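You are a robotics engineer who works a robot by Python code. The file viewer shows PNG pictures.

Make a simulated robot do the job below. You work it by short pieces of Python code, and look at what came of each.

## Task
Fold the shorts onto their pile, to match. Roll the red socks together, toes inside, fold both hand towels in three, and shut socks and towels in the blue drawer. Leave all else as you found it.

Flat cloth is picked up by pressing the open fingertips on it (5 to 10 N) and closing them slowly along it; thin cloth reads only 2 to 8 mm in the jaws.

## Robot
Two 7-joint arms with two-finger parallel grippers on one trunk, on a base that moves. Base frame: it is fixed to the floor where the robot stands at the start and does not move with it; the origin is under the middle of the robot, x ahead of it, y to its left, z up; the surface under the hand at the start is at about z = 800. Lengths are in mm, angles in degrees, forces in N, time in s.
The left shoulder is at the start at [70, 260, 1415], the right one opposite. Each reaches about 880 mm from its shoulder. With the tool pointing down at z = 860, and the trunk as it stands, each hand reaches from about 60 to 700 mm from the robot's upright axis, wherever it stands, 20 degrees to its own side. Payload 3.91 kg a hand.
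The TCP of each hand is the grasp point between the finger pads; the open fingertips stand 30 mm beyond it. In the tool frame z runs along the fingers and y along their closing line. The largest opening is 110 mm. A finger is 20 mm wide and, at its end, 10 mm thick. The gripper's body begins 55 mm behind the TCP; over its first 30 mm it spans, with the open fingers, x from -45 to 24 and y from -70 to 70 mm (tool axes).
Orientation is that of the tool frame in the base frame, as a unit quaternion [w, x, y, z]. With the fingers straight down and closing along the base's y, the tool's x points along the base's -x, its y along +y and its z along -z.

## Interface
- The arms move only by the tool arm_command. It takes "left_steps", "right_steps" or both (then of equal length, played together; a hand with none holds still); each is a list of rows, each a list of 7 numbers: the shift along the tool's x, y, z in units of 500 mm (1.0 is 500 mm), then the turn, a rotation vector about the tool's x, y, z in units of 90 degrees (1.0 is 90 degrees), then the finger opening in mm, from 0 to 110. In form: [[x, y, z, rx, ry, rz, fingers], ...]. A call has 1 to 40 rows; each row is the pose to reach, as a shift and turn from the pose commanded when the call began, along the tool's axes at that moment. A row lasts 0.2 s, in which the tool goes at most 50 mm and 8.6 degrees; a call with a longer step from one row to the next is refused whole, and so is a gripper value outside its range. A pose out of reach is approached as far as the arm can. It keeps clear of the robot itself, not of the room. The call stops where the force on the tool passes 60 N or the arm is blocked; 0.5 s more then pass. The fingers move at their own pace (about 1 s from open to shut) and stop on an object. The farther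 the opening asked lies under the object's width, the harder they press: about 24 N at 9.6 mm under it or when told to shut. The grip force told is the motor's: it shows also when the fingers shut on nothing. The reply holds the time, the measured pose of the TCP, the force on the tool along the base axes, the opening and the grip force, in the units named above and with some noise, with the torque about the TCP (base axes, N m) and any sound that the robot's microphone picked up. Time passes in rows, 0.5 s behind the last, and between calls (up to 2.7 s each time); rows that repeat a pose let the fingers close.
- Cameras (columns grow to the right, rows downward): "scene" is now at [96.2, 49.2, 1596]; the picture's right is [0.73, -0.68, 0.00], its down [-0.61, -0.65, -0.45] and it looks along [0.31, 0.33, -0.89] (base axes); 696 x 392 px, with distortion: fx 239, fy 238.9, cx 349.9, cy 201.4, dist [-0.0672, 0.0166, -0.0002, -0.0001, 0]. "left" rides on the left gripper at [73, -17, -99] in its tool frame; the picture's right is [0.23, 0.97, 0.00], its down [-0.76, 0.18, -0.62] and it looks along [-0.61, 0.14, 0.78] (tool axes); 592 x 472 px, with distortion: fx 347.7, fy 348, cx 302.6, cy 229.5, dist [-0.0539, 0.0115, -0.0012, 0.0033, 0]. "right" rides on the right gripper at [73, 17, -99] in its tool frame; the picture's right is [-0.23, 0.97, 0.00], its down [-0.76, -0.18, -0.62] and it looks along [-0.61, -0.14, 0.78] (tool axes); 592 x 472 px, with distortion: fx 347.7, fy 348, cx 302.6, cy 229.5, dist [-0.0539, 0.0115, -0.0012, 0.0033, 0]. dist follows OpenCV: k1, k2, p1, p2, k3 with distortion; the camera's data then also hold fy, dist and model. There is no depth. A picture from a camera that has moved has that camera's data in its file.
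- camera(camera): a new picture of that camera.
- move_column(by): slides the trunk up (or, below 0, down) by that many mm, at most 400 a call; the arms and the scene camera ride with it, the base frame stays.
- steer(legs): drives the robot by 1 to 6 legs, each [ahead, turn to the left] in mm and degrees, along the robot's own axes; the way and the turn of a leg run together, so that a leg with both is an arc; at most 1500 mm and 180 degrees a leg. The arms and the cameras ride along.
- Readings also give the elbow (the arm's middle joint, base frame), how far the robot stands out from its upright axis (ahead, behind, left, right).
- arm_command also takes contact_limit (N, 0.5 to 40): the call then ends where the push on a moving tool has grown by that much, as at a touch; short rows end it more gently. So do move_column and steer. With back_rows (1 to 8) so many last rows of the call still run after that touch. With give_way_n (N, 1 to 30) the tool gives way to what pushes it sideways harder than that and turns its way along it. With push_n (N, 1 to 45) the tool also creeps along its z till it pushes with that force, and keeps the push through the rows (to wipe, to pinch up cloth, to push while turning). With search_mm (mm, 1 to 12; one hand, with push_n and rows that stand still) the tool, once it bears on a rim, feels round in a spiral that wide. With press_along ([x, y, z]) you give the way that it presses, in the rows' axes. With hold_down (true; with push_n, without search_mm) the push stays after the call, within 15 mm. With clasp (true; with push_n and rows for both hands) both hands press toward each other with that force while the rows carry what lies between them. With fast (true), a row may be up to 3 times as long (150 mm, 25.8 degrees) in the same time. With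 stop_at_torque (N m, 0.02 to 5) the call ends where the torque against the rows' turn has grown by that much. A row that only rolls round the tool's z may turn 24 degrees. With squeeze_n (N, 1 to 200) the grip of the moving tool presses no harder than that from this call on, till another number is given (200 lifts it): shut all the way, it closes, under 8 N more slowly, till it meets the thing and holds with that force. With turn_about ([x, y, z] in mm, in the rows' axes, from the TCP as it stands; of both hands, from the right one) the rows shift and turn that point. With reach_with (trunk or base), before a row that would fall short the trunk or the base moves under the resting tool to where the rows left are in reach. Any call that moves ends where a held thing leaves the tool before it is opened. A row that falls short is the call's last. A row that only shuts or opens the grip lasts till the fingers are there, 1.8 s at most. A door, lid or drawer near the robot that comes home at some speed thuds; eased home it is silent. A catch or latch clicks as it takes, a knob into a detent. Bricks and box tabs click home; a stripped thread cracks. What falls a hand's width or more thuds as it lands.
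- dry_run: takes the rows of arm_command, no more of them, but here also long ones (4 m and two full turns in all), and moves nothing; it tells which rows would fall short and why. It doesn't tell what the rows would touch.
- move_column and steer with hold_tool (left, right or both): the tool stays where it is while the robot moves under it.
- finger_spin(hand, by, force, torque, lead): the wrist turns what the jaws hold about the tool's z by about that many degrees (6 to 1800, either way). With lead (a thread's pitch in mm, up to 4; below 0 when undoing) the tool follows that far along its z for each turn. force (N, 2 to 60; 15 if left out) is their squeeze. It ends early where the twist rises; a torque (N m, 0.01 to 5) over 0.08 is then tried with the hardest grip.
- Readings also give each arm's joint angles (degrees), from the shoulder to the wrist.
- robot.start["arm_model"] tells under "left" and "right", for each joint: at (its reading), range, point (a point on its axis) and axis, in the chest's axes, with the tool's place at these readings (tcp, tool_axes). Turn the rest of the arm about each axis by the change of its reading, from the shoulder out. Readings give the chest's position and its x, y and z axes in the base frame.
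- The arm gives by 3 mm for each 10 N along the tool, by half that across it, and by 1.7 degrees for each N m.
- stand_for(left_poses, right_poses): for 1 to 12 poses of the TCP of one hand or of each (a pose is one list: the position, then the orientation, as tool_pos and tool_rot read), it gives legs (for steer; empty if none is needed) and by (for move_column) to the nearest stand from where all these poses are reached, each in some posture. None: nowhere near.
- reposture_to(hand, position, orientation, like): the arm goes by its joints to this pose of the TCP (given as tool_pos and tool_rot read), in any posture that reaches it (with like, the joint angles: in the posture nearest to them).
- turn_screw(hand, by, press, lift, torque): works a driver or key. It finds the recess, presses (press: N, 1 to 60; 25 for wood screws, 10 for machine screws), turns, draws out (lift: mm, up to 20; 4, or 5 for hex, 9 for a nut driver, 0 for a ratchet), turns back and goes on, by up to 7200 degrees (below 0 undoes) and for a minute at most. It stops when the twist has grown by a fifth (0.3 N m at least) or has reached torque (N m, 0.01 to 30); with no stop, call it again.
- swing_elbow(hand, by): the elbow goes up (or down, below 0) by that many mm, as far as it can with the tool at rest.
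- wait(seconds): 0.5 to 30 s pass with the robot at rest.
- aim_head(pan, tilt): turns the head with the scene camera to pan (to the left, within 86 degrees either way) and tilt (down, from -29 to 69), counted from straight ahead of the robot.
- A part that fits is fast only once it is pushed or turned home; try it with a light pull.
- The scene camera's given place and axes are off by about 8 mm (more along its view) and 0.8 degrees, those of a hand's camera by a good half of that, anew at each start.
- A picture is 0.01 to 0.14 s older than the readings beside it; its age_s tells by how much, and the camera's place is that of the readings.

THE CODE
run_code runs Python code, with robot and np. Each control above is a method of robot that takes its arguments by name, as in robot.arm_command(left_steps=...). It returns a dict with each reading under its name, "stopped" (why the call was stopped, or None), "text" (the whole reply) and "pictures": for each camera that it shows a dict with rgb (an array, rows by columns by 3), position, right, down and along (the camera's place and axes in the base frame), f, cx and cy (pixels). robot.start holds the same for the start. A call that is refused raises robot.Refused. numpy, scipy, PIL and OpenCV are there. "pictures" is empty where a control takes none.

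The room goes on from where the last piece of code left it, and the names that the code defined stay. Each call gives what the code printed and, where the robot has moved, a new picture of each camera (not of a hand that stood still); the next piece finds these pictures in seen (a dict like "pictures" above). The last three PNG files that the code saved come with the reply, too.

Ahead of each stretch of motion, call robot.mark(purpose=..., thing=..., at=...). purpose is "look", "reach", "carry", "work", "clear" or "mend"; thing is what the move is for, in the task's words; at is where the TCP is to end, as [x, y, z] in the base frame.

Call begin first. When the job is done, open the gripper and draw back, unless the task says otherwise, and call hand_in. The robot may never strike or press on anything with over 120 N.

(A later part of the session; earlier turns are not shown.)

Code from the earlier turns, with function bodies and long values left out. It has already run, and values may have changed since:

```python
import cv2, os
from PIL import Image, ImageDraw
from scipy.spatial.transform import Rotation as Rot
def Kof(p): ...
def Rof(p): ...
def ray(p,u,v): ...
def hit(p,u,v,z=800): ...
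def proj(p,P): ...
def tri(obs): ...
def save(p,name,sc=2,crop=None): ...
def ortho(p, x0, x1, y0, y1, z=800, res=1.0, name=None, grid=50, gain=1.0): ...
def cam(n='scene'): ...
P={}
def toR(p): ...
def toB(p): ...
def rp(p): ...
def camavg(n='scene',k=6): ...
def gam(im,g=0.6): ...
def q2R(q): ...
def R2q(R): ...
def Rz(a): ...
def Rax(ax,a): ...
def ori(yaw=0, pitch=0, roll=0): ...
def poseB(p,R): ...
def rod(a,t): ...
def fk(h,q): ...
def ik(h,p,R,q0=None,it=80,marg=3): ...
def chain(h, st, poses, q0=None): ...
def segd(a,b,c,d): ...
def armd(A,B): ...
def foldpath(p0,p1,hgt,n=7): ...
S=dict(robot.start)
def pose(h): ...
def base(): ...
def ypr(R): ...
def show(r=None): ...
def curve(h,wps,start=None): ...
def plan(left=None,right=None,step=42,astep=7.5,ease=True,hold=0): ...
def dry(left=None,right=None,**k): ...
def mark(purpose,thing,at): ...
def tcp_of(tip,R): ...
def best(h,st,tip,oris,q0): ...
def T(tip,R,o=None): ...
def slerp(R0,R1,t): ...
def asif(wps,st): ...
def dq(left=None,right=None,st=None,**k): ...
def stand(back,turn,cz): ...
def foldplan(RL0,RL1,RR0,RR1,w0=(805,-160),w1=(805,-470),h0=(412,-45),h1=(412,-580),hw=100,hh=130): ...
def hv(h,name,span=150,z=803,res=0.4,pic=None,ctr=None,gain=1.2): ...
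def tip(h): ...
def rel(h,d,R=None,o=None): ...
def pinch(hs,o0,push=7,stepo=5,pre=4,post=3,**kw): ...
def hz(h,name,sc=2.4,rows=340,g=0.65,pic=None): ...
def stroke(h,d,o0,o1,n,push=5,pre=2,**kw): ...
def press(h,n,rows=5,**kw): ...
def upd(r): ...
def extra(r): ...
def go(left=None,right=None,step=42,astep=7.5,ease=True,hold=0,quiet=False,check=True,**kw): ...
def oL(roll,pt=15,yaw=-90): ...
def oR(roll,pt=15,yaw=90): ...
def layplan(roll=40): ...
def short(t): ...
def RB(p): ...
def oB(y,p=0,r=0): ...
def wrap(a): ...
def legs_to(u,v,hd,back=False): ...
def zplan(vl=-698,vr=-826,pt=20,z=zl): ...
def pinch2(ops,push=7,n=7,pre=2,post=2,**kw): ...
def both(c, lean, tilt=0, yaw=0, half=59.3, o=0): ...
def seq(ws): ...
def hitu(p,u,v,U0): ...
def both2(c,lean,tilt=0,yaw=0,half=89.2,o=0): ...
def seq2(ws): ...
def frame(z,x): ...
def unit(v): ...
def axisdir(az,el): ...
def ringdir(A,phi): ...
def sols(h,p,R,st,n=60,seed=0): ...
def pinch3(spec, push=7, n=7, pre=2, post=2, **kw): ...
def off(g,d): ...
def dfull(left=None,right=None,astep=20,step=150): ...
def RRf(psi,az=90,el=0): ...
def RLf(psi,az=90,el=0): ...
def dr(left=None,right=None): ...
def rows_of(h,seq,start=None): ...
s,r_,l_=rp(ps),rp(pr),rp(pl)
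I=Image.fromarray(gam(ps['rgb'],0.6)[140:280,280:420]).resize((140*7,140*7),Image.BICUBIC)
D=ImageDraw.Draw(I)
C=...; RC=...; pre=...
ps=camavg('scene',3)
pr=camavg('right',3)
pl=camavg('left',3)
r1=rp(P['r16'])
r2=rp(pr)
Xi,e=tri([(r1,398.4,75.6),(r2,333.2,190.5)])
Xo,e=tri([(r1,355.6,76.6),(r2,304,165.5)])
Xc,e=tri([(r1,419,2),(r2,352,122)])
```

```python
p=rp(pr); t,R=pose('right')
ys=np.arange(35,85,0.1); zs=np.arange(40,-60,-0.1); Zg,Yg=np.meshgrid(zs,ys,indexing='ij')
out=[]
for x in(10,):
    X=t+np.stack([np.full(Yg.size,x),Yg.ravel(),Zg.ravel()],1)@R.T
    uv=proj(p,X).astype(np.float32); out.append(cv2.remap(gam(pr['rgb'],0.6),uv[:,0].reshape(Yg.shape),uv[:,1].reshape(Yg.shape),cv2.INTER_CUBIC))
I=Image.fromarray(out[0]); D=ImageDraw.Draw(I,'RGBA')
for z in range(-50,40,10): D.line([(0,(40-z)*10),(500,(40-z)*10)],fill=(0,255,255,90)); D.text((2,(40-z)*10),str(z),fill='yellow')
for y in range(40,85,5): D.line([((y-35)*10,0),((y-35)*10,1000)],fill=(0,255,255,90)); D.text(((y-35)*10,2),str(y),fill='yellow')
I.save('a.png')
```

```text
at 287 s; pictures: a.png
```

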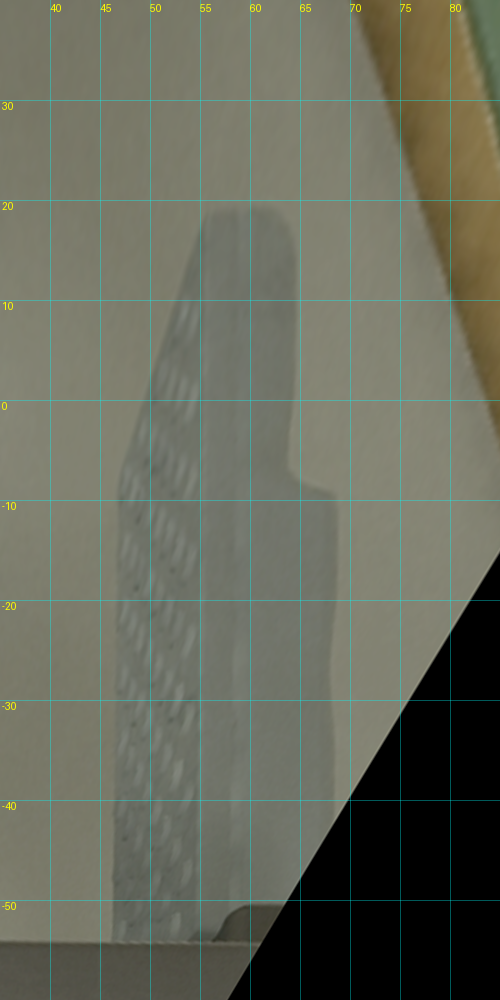

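```python
o=S['right_opening']/2
pts=np.array([[10,o,30],[-10,o,30],[10,-o,30],[-10,-o,30]]); obs=np.array([[446.4,143],[445.5,186],[185,195.5],[202.7,228.6]])
print(proj(p,t+pts@R.T))
from scipy.optimize import least_squares
f=lambda d: (proj(p,t+(pts-d)@R.T)-obs).ravel()
sol=least_squares(f,np.zeros(3)); print('camera offset in tool frame',sol.x,f(sol.x))
dcam=R@sol.x
CC=np.array([497,118,970.6])+dcam
for offs in (112,118,124,130):
    RC=RRf(offs,105,-38); zc=RC[:,2]
    C=CC-12*zc; pre=C-62*zc
    tt=dq(None,[(pre,RC,95),(C,RC,80)]); print(offs,tt,pre,C)
    if tt.startswith('OK'): break
for X in(Xi,Xo,Xc): print(RC.T@(X+dcam-C))
```

```text
[[429.  130.2]
 [429.4 174.2]
 [178.5 183.7]
 [197.2 219.7]]
camera offset in tool frame [ 2.1 -4.2  7.4] [-0.4 -2.  -0.5 -0.3 -0.1 -0.3  1.1  3. ]
112 right hand : row 2, 3, 4, 5 (row 2: joint 5, 7 at its end (1 is at the shoulder); short by 12.0 mm and 6.0 degrees) /5 [ 506.1   67.3 1013.2] [493.4 114.5 975. ]
118 right hand : row 2, 3 (row 2: joint 5, 7 at its end (1 is at the shoulder); short by 5.0 mm and 2.0 degrees) /5 [ 506.1   67.3 1013.2] [493.4 114.5 975. ]
124 OK /5 [ 506.1   67.3 1013.2] [493.4 114.5 975. ]
[-29.3  -5.4 -11. ]
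[-22.6 -15.3  30.9]
[  3.9  14.  -28.3]
at 287 s; pictures: scene
```

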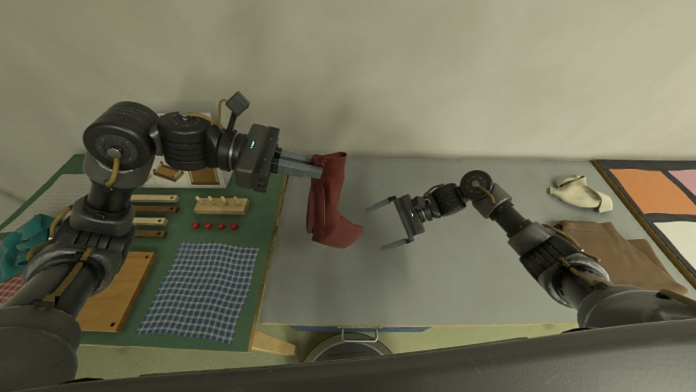

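```python
mark('reach','red socks',C)
go(None,[(pre+[0,-3,0],RC,98),(C,RC,66)],step=18)
ps=camavg('scene',3); pr=camavg('right',3)
save(gam(ps['rgb'],0.6)[140:290,280:430],'a.png',6.5)
save(gam(pr['rgb'],0.6)[0:360,100:560],'b.png',2.2)
```

```text
left [ 460.   211.6 1296.7] ypr [ 90.9 -72.2   0.8] open 5.8 grip 17.5 F [-0.1  0.4  0. ] elb [ 339.  596. 1219.] q [  51.   31.  -30.  123.  -68.   13. -105.]
right [493.5 114.4 974.5] ypr [-27.2 -40.9  35.7] open 66.5 grip 0.0 F [-0.9 -0.1 -0.5] elb [ 372. -243. 1136.] q [ 36.  24. -47.  86. -70.  -2. 170.]
base (np.float64(37.5), np.float64(122.5), 5.4, 1409.7) t 289.3
right joints allow a turn about the tool's z of: [0.0, -360.0]
at 289 s; pictures: scene, right, a.png, b.png
```

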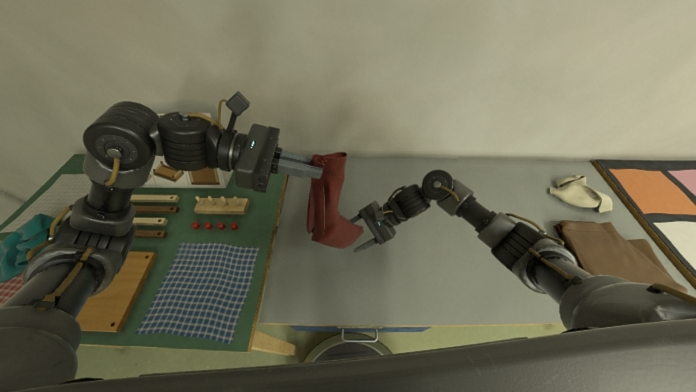

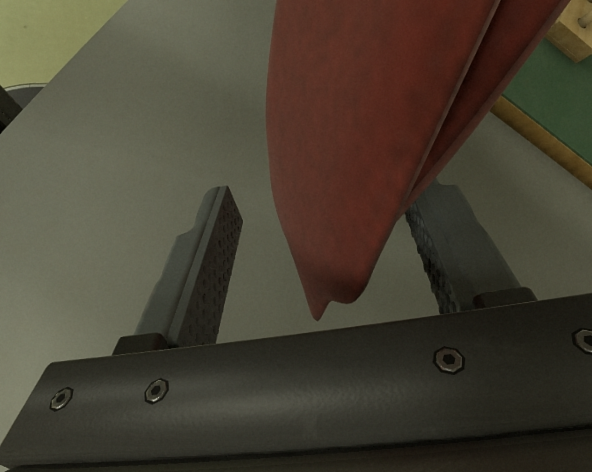

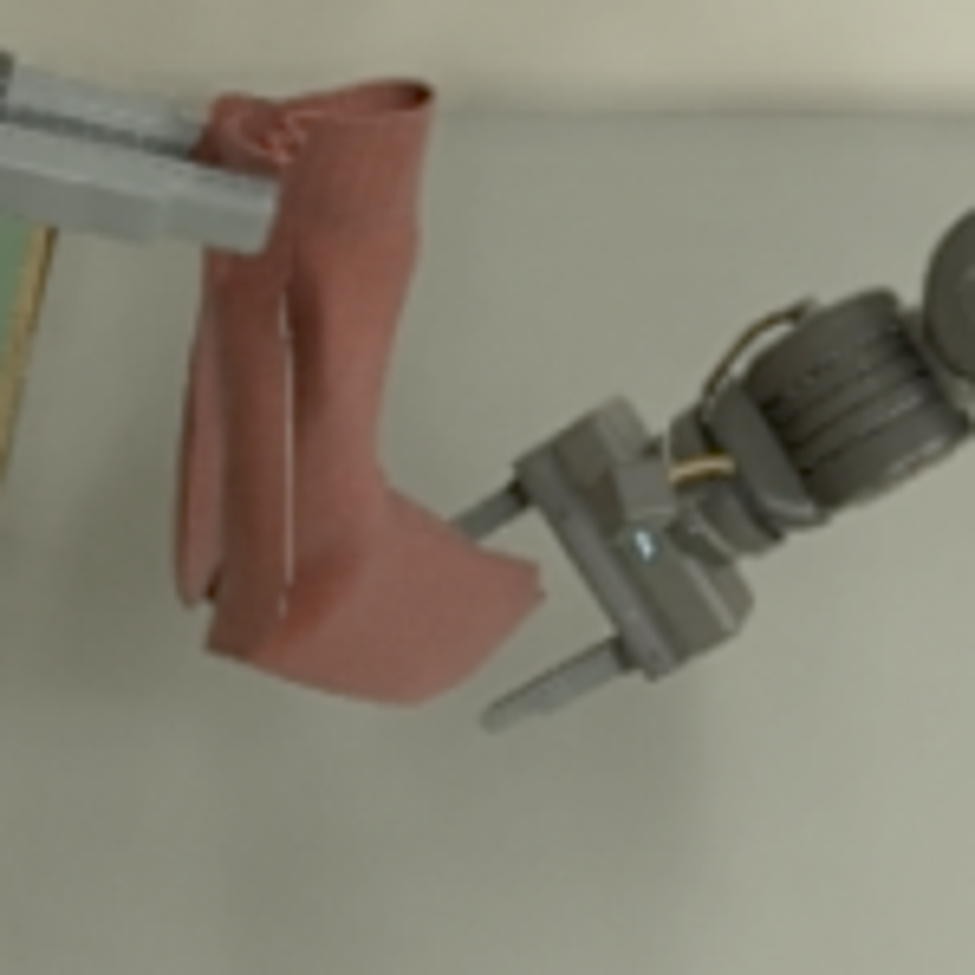

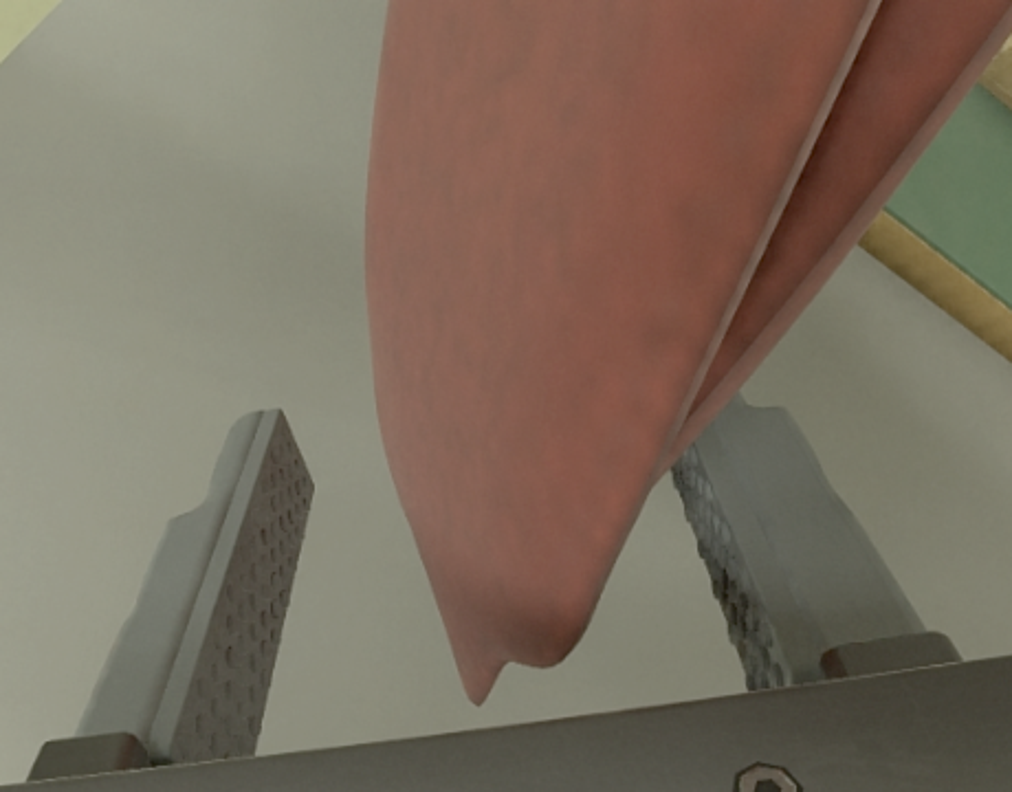

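```python
mark('work','red socks',C)
C2=C+4*RC[:,0]+3*RC[:,2]+3*RC[:,1]
r=upd(robot.arm_command(right_steps=rows_of('right',[(C+(C2-C)*min(1,f*1.5),RC,66*(1-f)) for f in (0.2,0.4,0.6,0.8,1,1,1)]))); S['right_cmd_open']=0; show(r)
ps=camavg('scene',3); pr=camavg('right',3)
save(gam(ps['rgb'],0.6)[140:290,280:430],'a.png',6.5)
save(gam(pr['rgb'],0.6)[0:360,100:560],'b.png',2.2)
```

```text
left [ 460.   211.6 1296.7] ypr [ 90.9 -72.2   0.8] open 5.8 grip 17.4 F [ 0.4  0.4 -0.1] elb [ 339.  596. 1220.] q [  51.   31.  -30.  123.  -68.   13. -105.]
right [492.3 120.  977.3] ypr [-27.4 -40.8  35.9] open 4.1 grip 24.3 F [-0.9 -0.1 -0.5] elb [ 372. -239. 1135.] q [ 36.  24. -47.  87. -70.  -3. 170.]
base (np.float64(37.5), np.float64(122.5), 5.4, 1409.6) t 291.5
left_mean force: [-0.06, 0.31, -0.18]
right_mean force: [-0.76, -0.38, -0.53]
right joints allow a turn about the tool's z of: [0.0, -360.0]
at 292 s; pictures: scene, right, a.png, b.png
```

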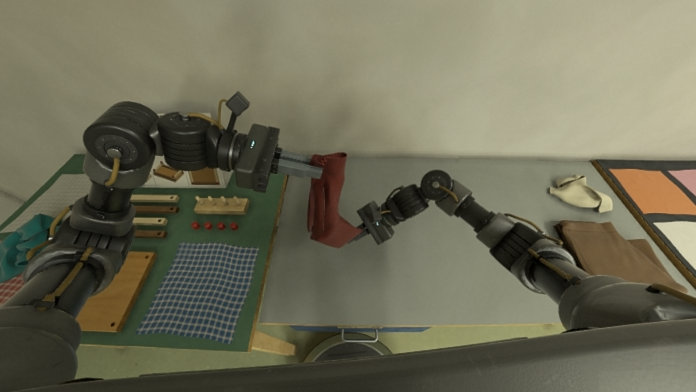

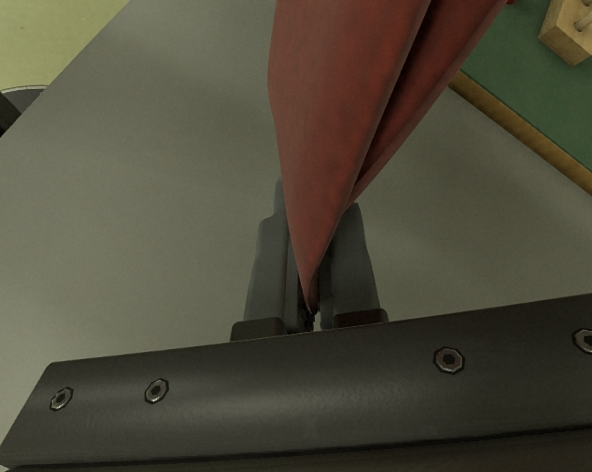

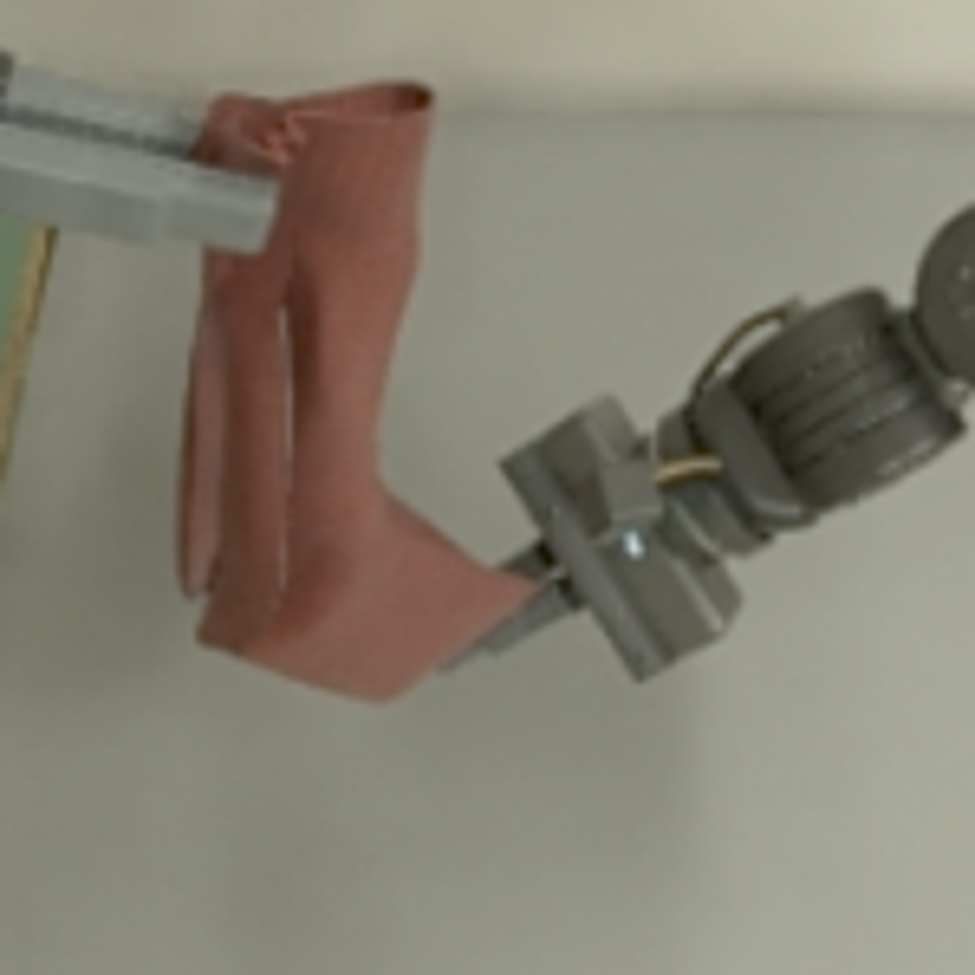

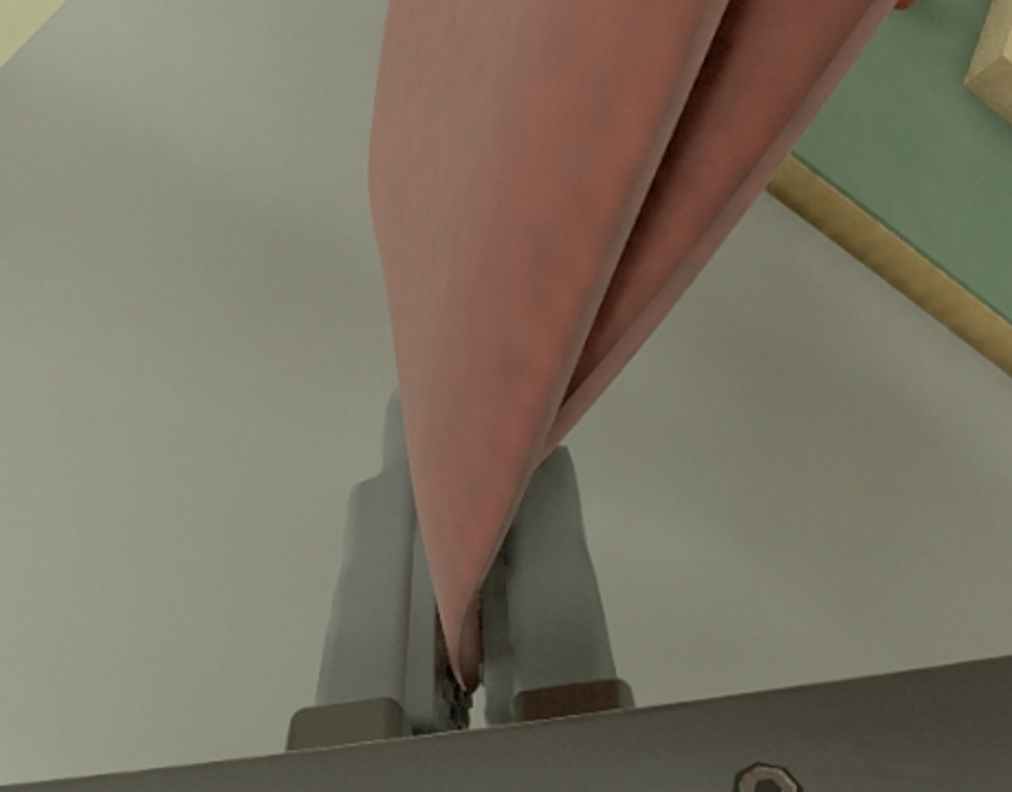

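```python
s=rp(ps); tR,RRn=pose('right'); tLn,RLn=pose('left')
# scene-camera offset from known fingertips
print('left tip',proj(s,(tLn+30*RLn[:,2]-8*RLn[:,1]*np.sign(RLn[0,1]))[None]), 'seen',(272/6.5+280,215/6.5+140))
print('right tip',proj(s,(tR+30*RRn[:,2]-7*RRn[:,1]*np.sign(RRn[0,1]))[None]), 'seen',(440/6.5+280,668/6.5+140))
E0=tR-33*RRn[:,2]; AN=tLn+27*RLn[:,2]
d=ray(s,339.2,215.4-2); c=np.array(s['position'])
for k in range(520,660,15):
    X=c+d*k; print(X.round(),round(np.linalg.norm(X-E0)),round(np.linalg.norm(X-AN)))
print(E0,AN,np.linalg.norm(E0-AN))
```

```text
left tip [[320.1 170.8]] seen (321.84615384615387, 173.0769230769231)
right tip [[347.1 239.3]] seen (347.6923076923077, 242.76923076923077)
[ 443.  154. 1161.] 182 133
[ 451.  154. 1148.] 169 144
[ 459.  155. 1136.] 156 156
[ 467.  156. 1123.] 143 168
[ 475.  156. 1110.] 131 181
[ 483.  157. 1098.] 119 194
[ 491.  158. 1085.] 108 208
[ 499.  159. 1072.] 98 221
[ 507.  159. 1059.] 90 235
[ 515.  160. 1047.] 83 249
[498.9  94.8 997.6] [ 460.1  185.9 1288.5] 307.2894383556605
at 292 s; pictures: none, as the robot has not moved
```

```python
def wrapmodel(Lg,t=6.0,hx=9.0,hy=16.0):
    V=[(hx,0),(hx,hy),(-hx,hy),(-hx,-hy),(hx,-hy)]; V=V+V[1:]*3
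    V=np.array(V,float); E=np.r_[hx,hx+np.cumsum(np.linalg.norm(np.diff(V,axis=0),axis=1))]
    th=np.arange(0,1000,2.); out=[]
    for a in th:
        k=int(a//90); ar=np.radians(a); r=t/2+t*max(0,a-180)/360; Sx=t/2*ar+t*np.radians(max(0,a-180))**2/(4*np.pi)
        dd=np.array([np.cos(ar),np.sin(ar)]); nn_=np.array([np.sin(ar),-np.cos(ar)])
        free=Lg-E[k]-Sx; X=V[k]+(r*nn_ if a>0 else 0)*min(1,a/90)+free*dd
        if free<0: break
        out.append((np.arctan2(X[1],X[0]),np.linalg.norm(X),a,free))
    out=np.array(out); out[:,0]=np.degrees(np.unwrap(out[:,0])); return out
WM=wrapmodel(312)
for a in range(0,len(WM),22): print(WM[a].round())
q=RRn.T@(AN-tR); print('anchor in tool',q,np.degrees(np.arctan2(q[1],q[0])))
def rho(th): return np.interp(th,WM[:,0],WM[:,1])
def stateR(psi,az,el,AN,aan,phi=90,slack=0):
    A=axisdir(az,el); rr=rho(psi-phi)-slack; rr=np.sqrt(max(rr**2-(aan+33)**2,100))
    return AN-aan*A-rr*ringdir(A,phi), RRf(psi,az,el)
WR=[]
for psi,az,el,aan in((140,103,-31,-100),(165,100,-22,-55),(200,97,-14,-20),(235,95,-11,-12),(270,94,-10,-10)):
    pp,RR_=stateR(psi,az,el,AN,aan,phi=93,slack=3); WR.append((pp,RR_,0)); print(pp.round(),np.linalg.norm(pp-33*RR_[:,2]-AN).round())
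tt=dq(None,WR); print(tt)
```

```text
[  0. 312.   0. 303.]
[ 43. 307.  44. 301.]
[ 86. 299.  88. 298.]
[128. 287. 132. 280.]
[172. 271. 176. 278.]
[215. 255. 220. 257.]
[260. 240. 264. 254.]
[302. 227. 308. 218.]
[346. 209. 352. 214.]
[389. 191. 396. 191.]
[434. 173. 440. 186.]
[475. 158. 484. 148.]
[517. 139. 528. 142.]
[558. 119. 572. 117.]
[603.  98. 616. 109.]
[641.  83. 660.  69.]
[676.  63. 704.  60.]
[705.  45. 748.  33.]
[724.  29. 792.  23.]
anchor in tool [ 247.7  151.  -134.2] 31.362003919890785
[490. 125. 984.] 304.0
[486. 129. 992.] 299.0
[ 481.  137. 1002.] 291.0
[ 478.  146. 1014.] 279.0
[ 476.  151. 1026.] 266.0
OK /21
at 292 s; pictures: scene
```

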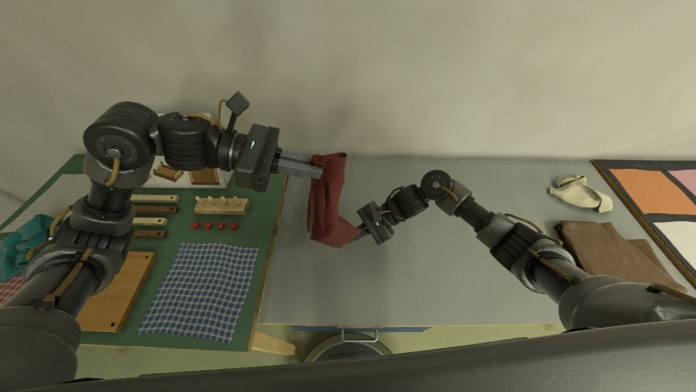

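```python
mark('work','red socks',WR[-1][0])
go(None,WR,astep=8,hold=2)
def look3(cs=(120,300,260,460),sc=5):
    global ps,pr,pl
    ps=camavg('scene',3); pr=camavg('right',2); pl=camavg('left',2)
    save(gam(ps['rgb'],0.6)[cs[0]:cs[1],cs[2]:cs[3]],'a.png',sc)
    save(gam(pr['rgb'],0.6)[0:360,60:560],'b.png',1.8)
    save(gam(pl['rgb'],0.6)[0:360,60:560],'c.png',1.8)
look3()
```

```text
left [ 460.   211.5 1296.7] ypr [ 90.9 -72.2   0.8] open 5.8 grip 17.5 F [-0.1  0.4 -0.1] elb [ 339.  596. 1219.] q [  51.   31.  -30.  123.  -68.   13. -105.]
right [ 476.6  151.1 1025.8] ypr [93.5 79.9  0.3] open 4.0 grip 24.3 F [-0.9 -0.7 -1.4] elb [ 338. -287. 1130.] q [ 31.  32. -60.  95. -33.  18.  33.]
base (np.float64(37.5), np.float64(122.5), 5.4, 1409.5) t 296.0
left_mean force: [-0.1, 0.21, -0.06]
right_mean force: [-0.32, -1.14, -1.48]
right joints allow a turn about the tool's z of: [150.0, -220.0]
at 296 s; pictures: scene, right, a.png, b.png, c.png
```

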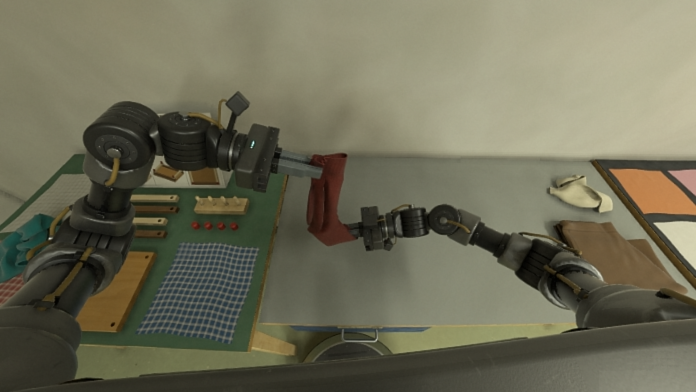

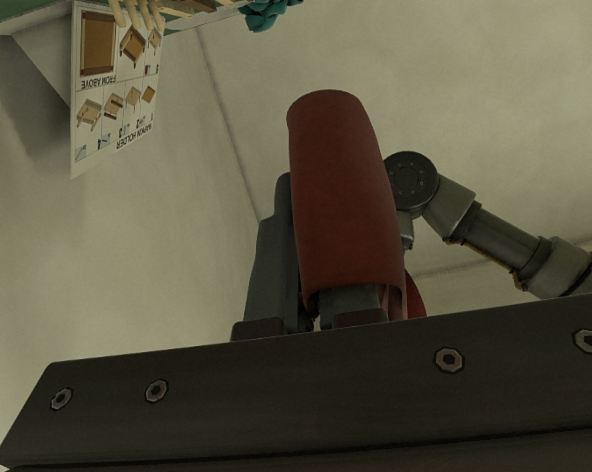

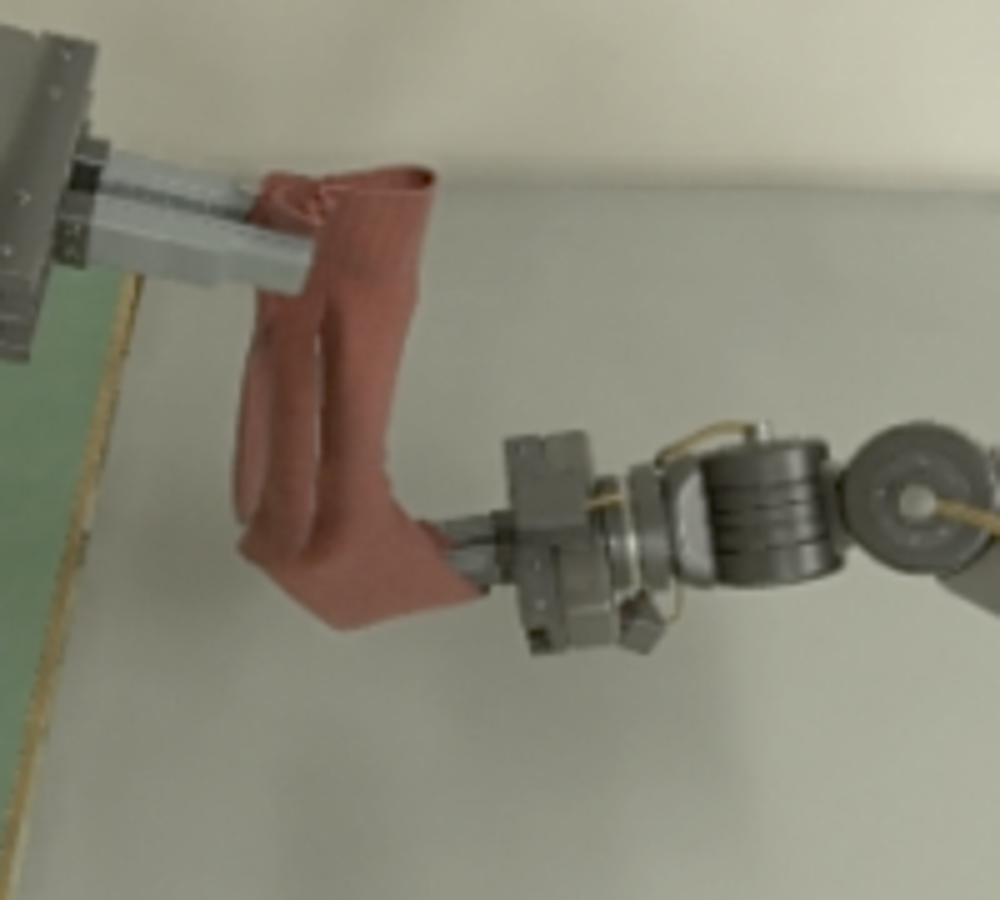

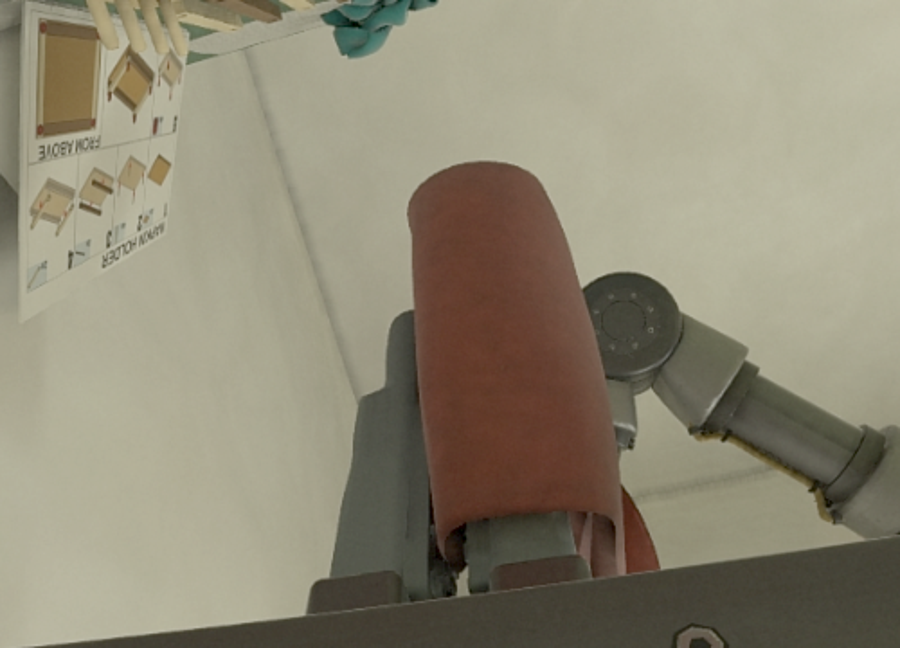

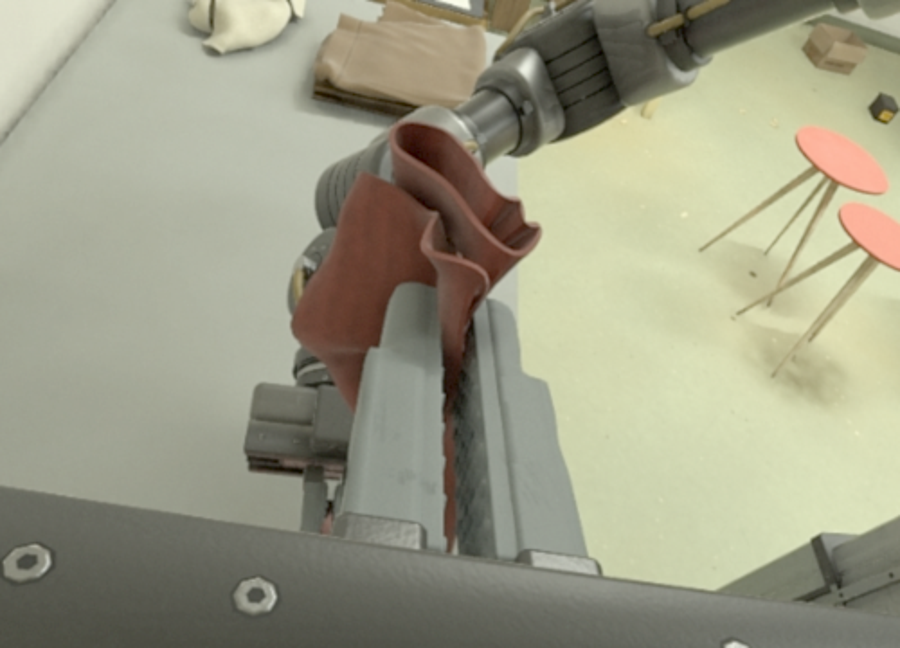

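```python
WR=[]
for psi,az,el,aan,sl in((300,94,-11,-18,0),(335,93,-11,-24,-3),(370,92,-10,-24,-4),(410,92,-9,-20,-4)):
    pp,RR_=stateR(psi,az,el,AN,aan,phi=93,slack=sl); WR.append((pp,RR_,0)); print(pp.round(),np.linalg.norm(pp-33*RR_[:,2]-AN).round())
tt=dq(None,WR); print(tt)
if tt.startswith('OK'):
    mark('work','red socks',WR[-1][0])
    go(None,WR,astep=8,hold=2); look3()
```

```text
[ 476.  155. 1033.] 258.0
[ 474.  163. 1041.] 248.0
[ 473.  168. 1049.] 239.0
[ 472.  171. 1064.] 225.0
OK /20
left [ 460.   211.5 1296.5] ypr [ 90.9 -72.2   0.8] open 5.8 grip 16.6 F [ 0.2  0.1 -1.2] elb [ 339.  596. 1219.] q [  51.   31.  -30.  123.  -68.   13. -105.]
right [ 472.4  170.9 1064.2] ypr [-167.5  -49.2  -76.2] open 4.0 grip 23.8 F [-0.4 -0.8 -0.2] elb [ 382. -299. 1177.] q [ 44.  35. -81. 103. -12.  14. -95.]
base (np.float64(37.4), np.float64(122.5), 5.4, 1409.3) t 300.3
left_mean force: [0.06, 0.14, -1.03]
right_mean force: [-0.03, -0.95, -0.08]
right joints allow a turn about the tool's z of: [280.0, -80.0]
at 301 s; pictures: scene, right, a.png, b.png, c.png
```

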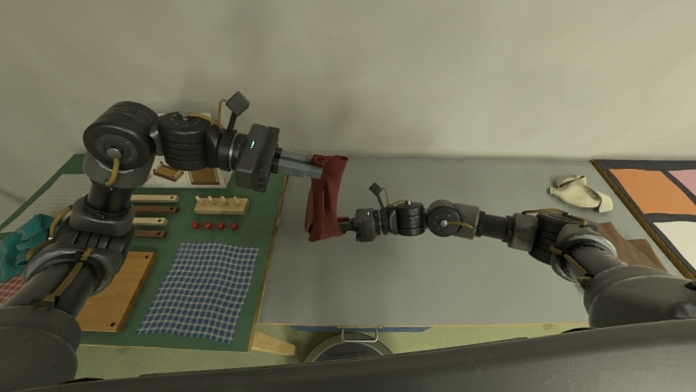

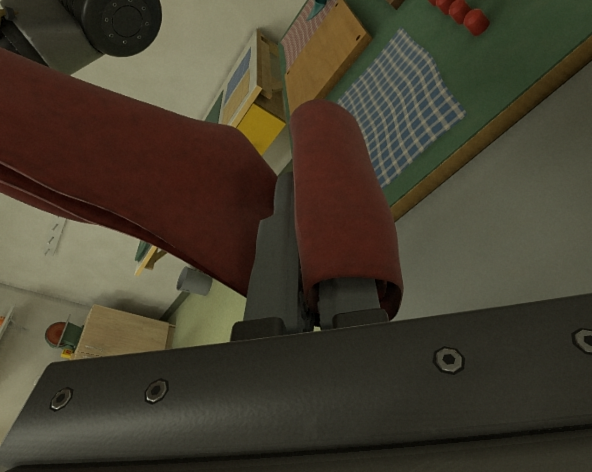

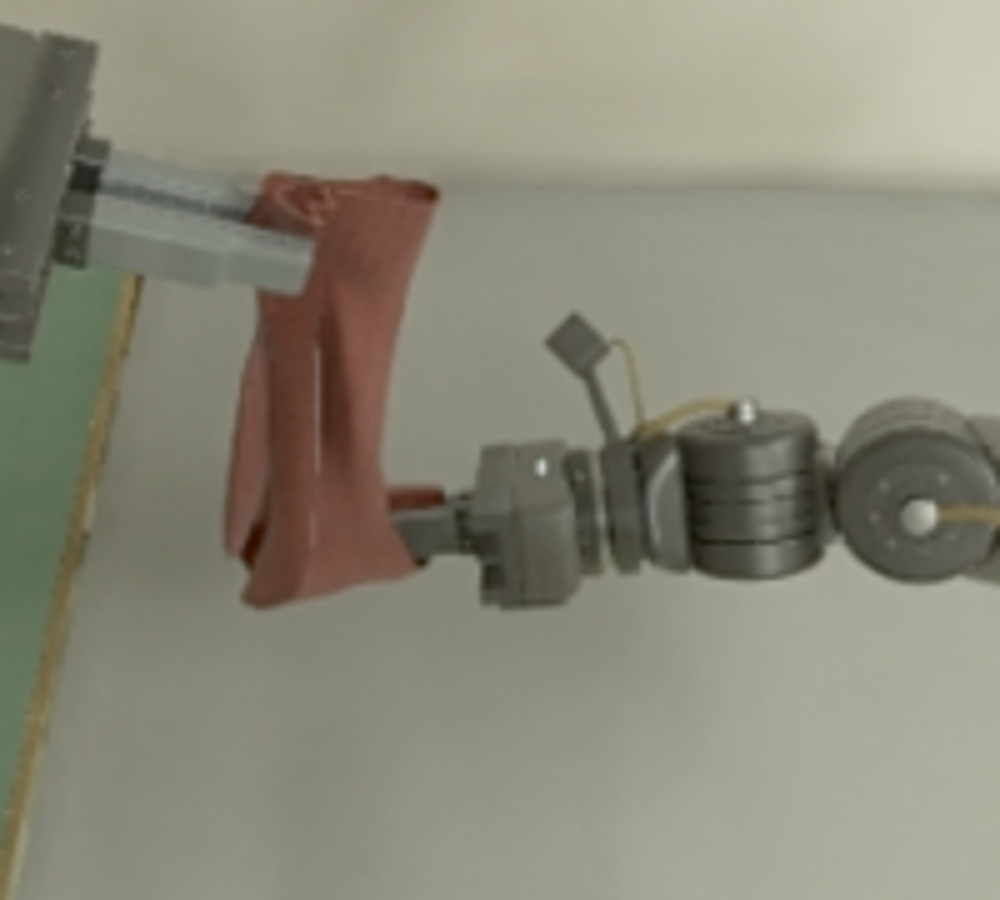

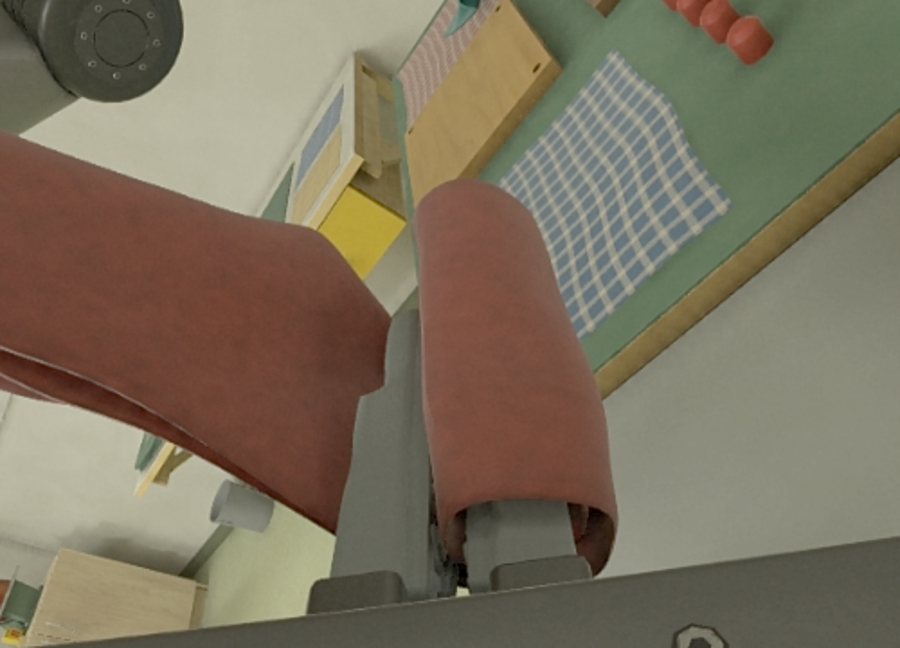

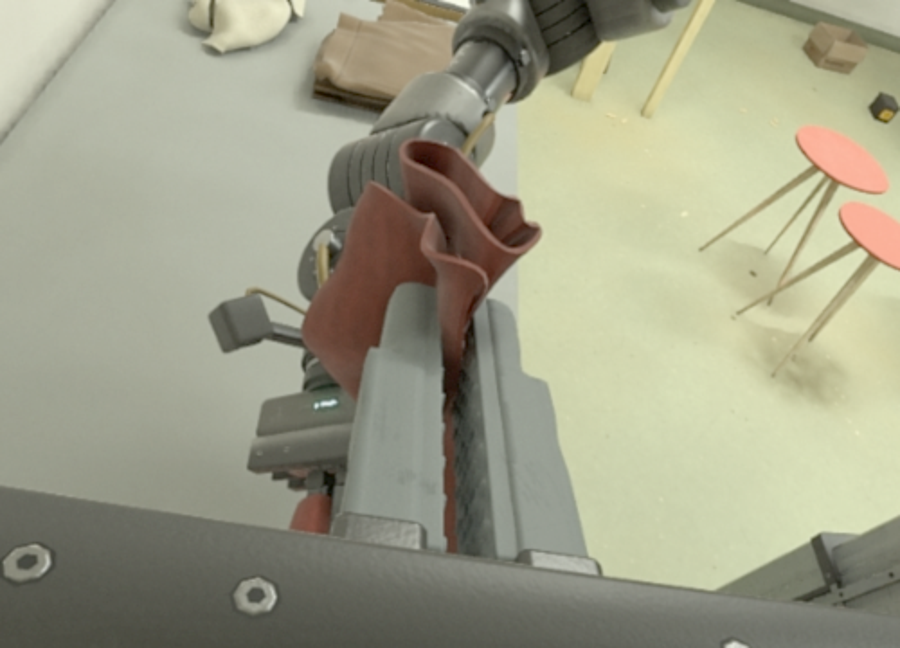

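```python
def orbit(th,slack=0):
    psi=np.interp(th,[317,500],[410,480]); phi=psi-th
    M=np.array([np.interp(-phi,[-93,-50,0,90,180,245],x) for x in([472.4,440,412,440,465,462],[171,162,150,140,140,140],[1064,1070,1088,1125,1098,1082])])
    az=np.interp(th,[317,430],[92,90]); el=np.interp(th,[317,430],[-9,0]); A=axisdir(az,el)
    aan=np.interp(th,[317,450],[-20,18]); sl=np.interp(th,[317,440],[-4,0])+slack
    an=M+aan*A+(rho(th)-sl)*ringdir(A,phi)
    tilt=np.radians(np.interp(th,[317,450],[27,12]))
    fs=psi-np.interp(th,WM[:,0],WM[:,2]); psl=np.interp(-fs,[-95,100,200,320],[90,-90,-170,-222])
    zl=-A*np.cos(tilt)-ringdir(A,phi)*np.sin(tilt); Rl=frame(zl,ringdir(A,psl))
    return (an-27*zl,Rl,0),(M,RRf(psi,az,el),0),(round(psi),round(phi),round(fs),round(psl),round(rho(th)))
print(orbit(317)[0][0],pose('left')[0],np.degrees(Rot.from_matrix(orbit(317)[0][1].T@pose('left')[1]).magnitude()))
ths=[340,365,390,415,440,465,490,510,530,550,570,590,610,630,650,665,680,692,704,714]
O=[orbit(t_) for t_ in ths]
for t_,o_ in zip(ths,O): print(t_,o_[2],o_[0][0].round(),o_[1][0].round())
print(dr([o_[0] for o_ in O],[o_[1] for o_ in O]))
```

```text
[ 458.6  211.6 1297.1] [ 460.   211.5 1296.5] 9.950139408211822
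340 (419, 79, 72, 69, 211) [ 504.  208. 1284.] [ 462.  168. 1066.]
365 (428, 63, 57, 55, 201) [ 545.  203. 1257.] [ 450.  165. 1068.]
390 (438, 48, 40, 40, 190) [ 573.  198. 1218.] [ 439.  162. 1071.]
415 (447, 32, 25, 26, 180) [ 589.  195. 1177.] [ 430.  158. 1076.]
440 (457, 17, 11, 13, 171) [ 591.  196. 1134.] [ 422.  154. 1082.]
465 (467, 2, -6, -4, 163) [ 581.  195. 1092.] [ 413.  150. 1087.]
490 (476, -14, -24, -20, 152) [ 569.  193. 1056.] [ 416.  148. 1094.]
510 (480, -30, -41, -35, 142) [ 549.  191. 1026.] [ 421.  147. 1100.]
530 (480, -50, -61, -54, 133) [ 517.  189. 1002.] [ 428.  144. 1109.]
550 (480, -70, -83, -74, 123) [478. 187. 996.] [ 434.  142. 1117.]
570 (480, -90, -104, -93, 113) [ 440.  184. 1006.] [ 440.  140. 1125.]
590 (480, -110, -124, -109, 104) [ 408.  184. 1016.] [ 446.  140. 1119.]
610 (480, -130, -143, -124, 96) [ 386.  184. 1036.] [ 451.  140. 1113.]
630 (480, -150, -166, -143, 88) [ 376.  184. 1060.] [ 457.  140. 1107.]
650 (480, -170, -191, -163, 78) [ 380.  184. 1086.] [ 462.  140. 1101.]
665 (480, -185, -210, -174, 70) [ 390.  184. 1103.] [ 465.  140. 1097.]
680 (480, -200, -229, -182, 61) [ 401.  184. 1116.] [ 464.  140. 1093.]
692 (480, -212, -244, -189, 54) [ 413.  184. 1122.] [ 464.  140. 1090.]
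704 (480, -224, -266, -198, 46) [ 426.  184. 1123.] [ 463.  140. 1087.]
714 (480, -234, -286, -207, 38) [ 437.  184. 1120.] [ 463.  140. 1085.]
OK
at 301 s; pictures: scene
```

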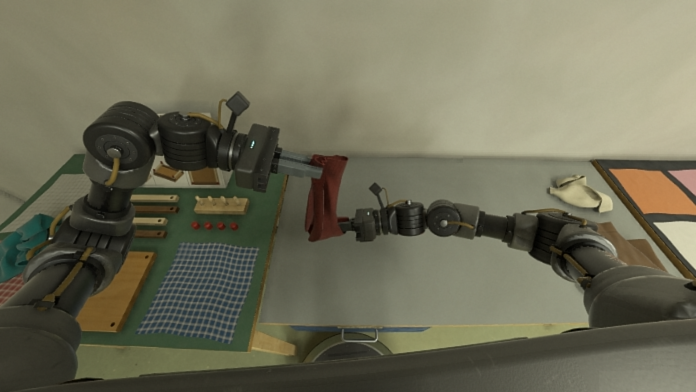

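```python
mark('work','red socks',O[6][0][0])
go([o_[0] for o_ in O[:7]],[o_[1] for o_ in O[:7]],step=24,astep=7,hold=2); look3(cs=(120,300,230,450),sc=4.5)
```

```text
left [ 568.7  193.2 1056.7] ypr [167.2  19.7  92.8] open 5.8 grip 17.1 F [-0.8  0.1  0.7] elb [ 406.  455. 1219.] q [ 59.  10. -79.  35. -66.  72. -70.]
right [ 416.4  148.6 1093.9] ypr [ -0.3 -64.   89.6] open 4.0 grip 23.6 F [ 0.1 -1.1 -2.2] elb [ 353. -335. 1177.] q [  40.   41.  -87.  114.    2.   14. -164.]
base (np.float64(37.4), np.float64(122.5), 5.4, 1409.3) t 305.0
left_mean force: [-0.89, -0.06, 0.63]
right_mean force: [0.49, -0.86, -2.21]
left joints allow a turn about the tool's z of: [220.0, -210.0]
right joints allow a turn about the tool's z of: [340.0, -10.0]
at 308 s; pictures: scene, right, left, a.png, b.png, c.png
```

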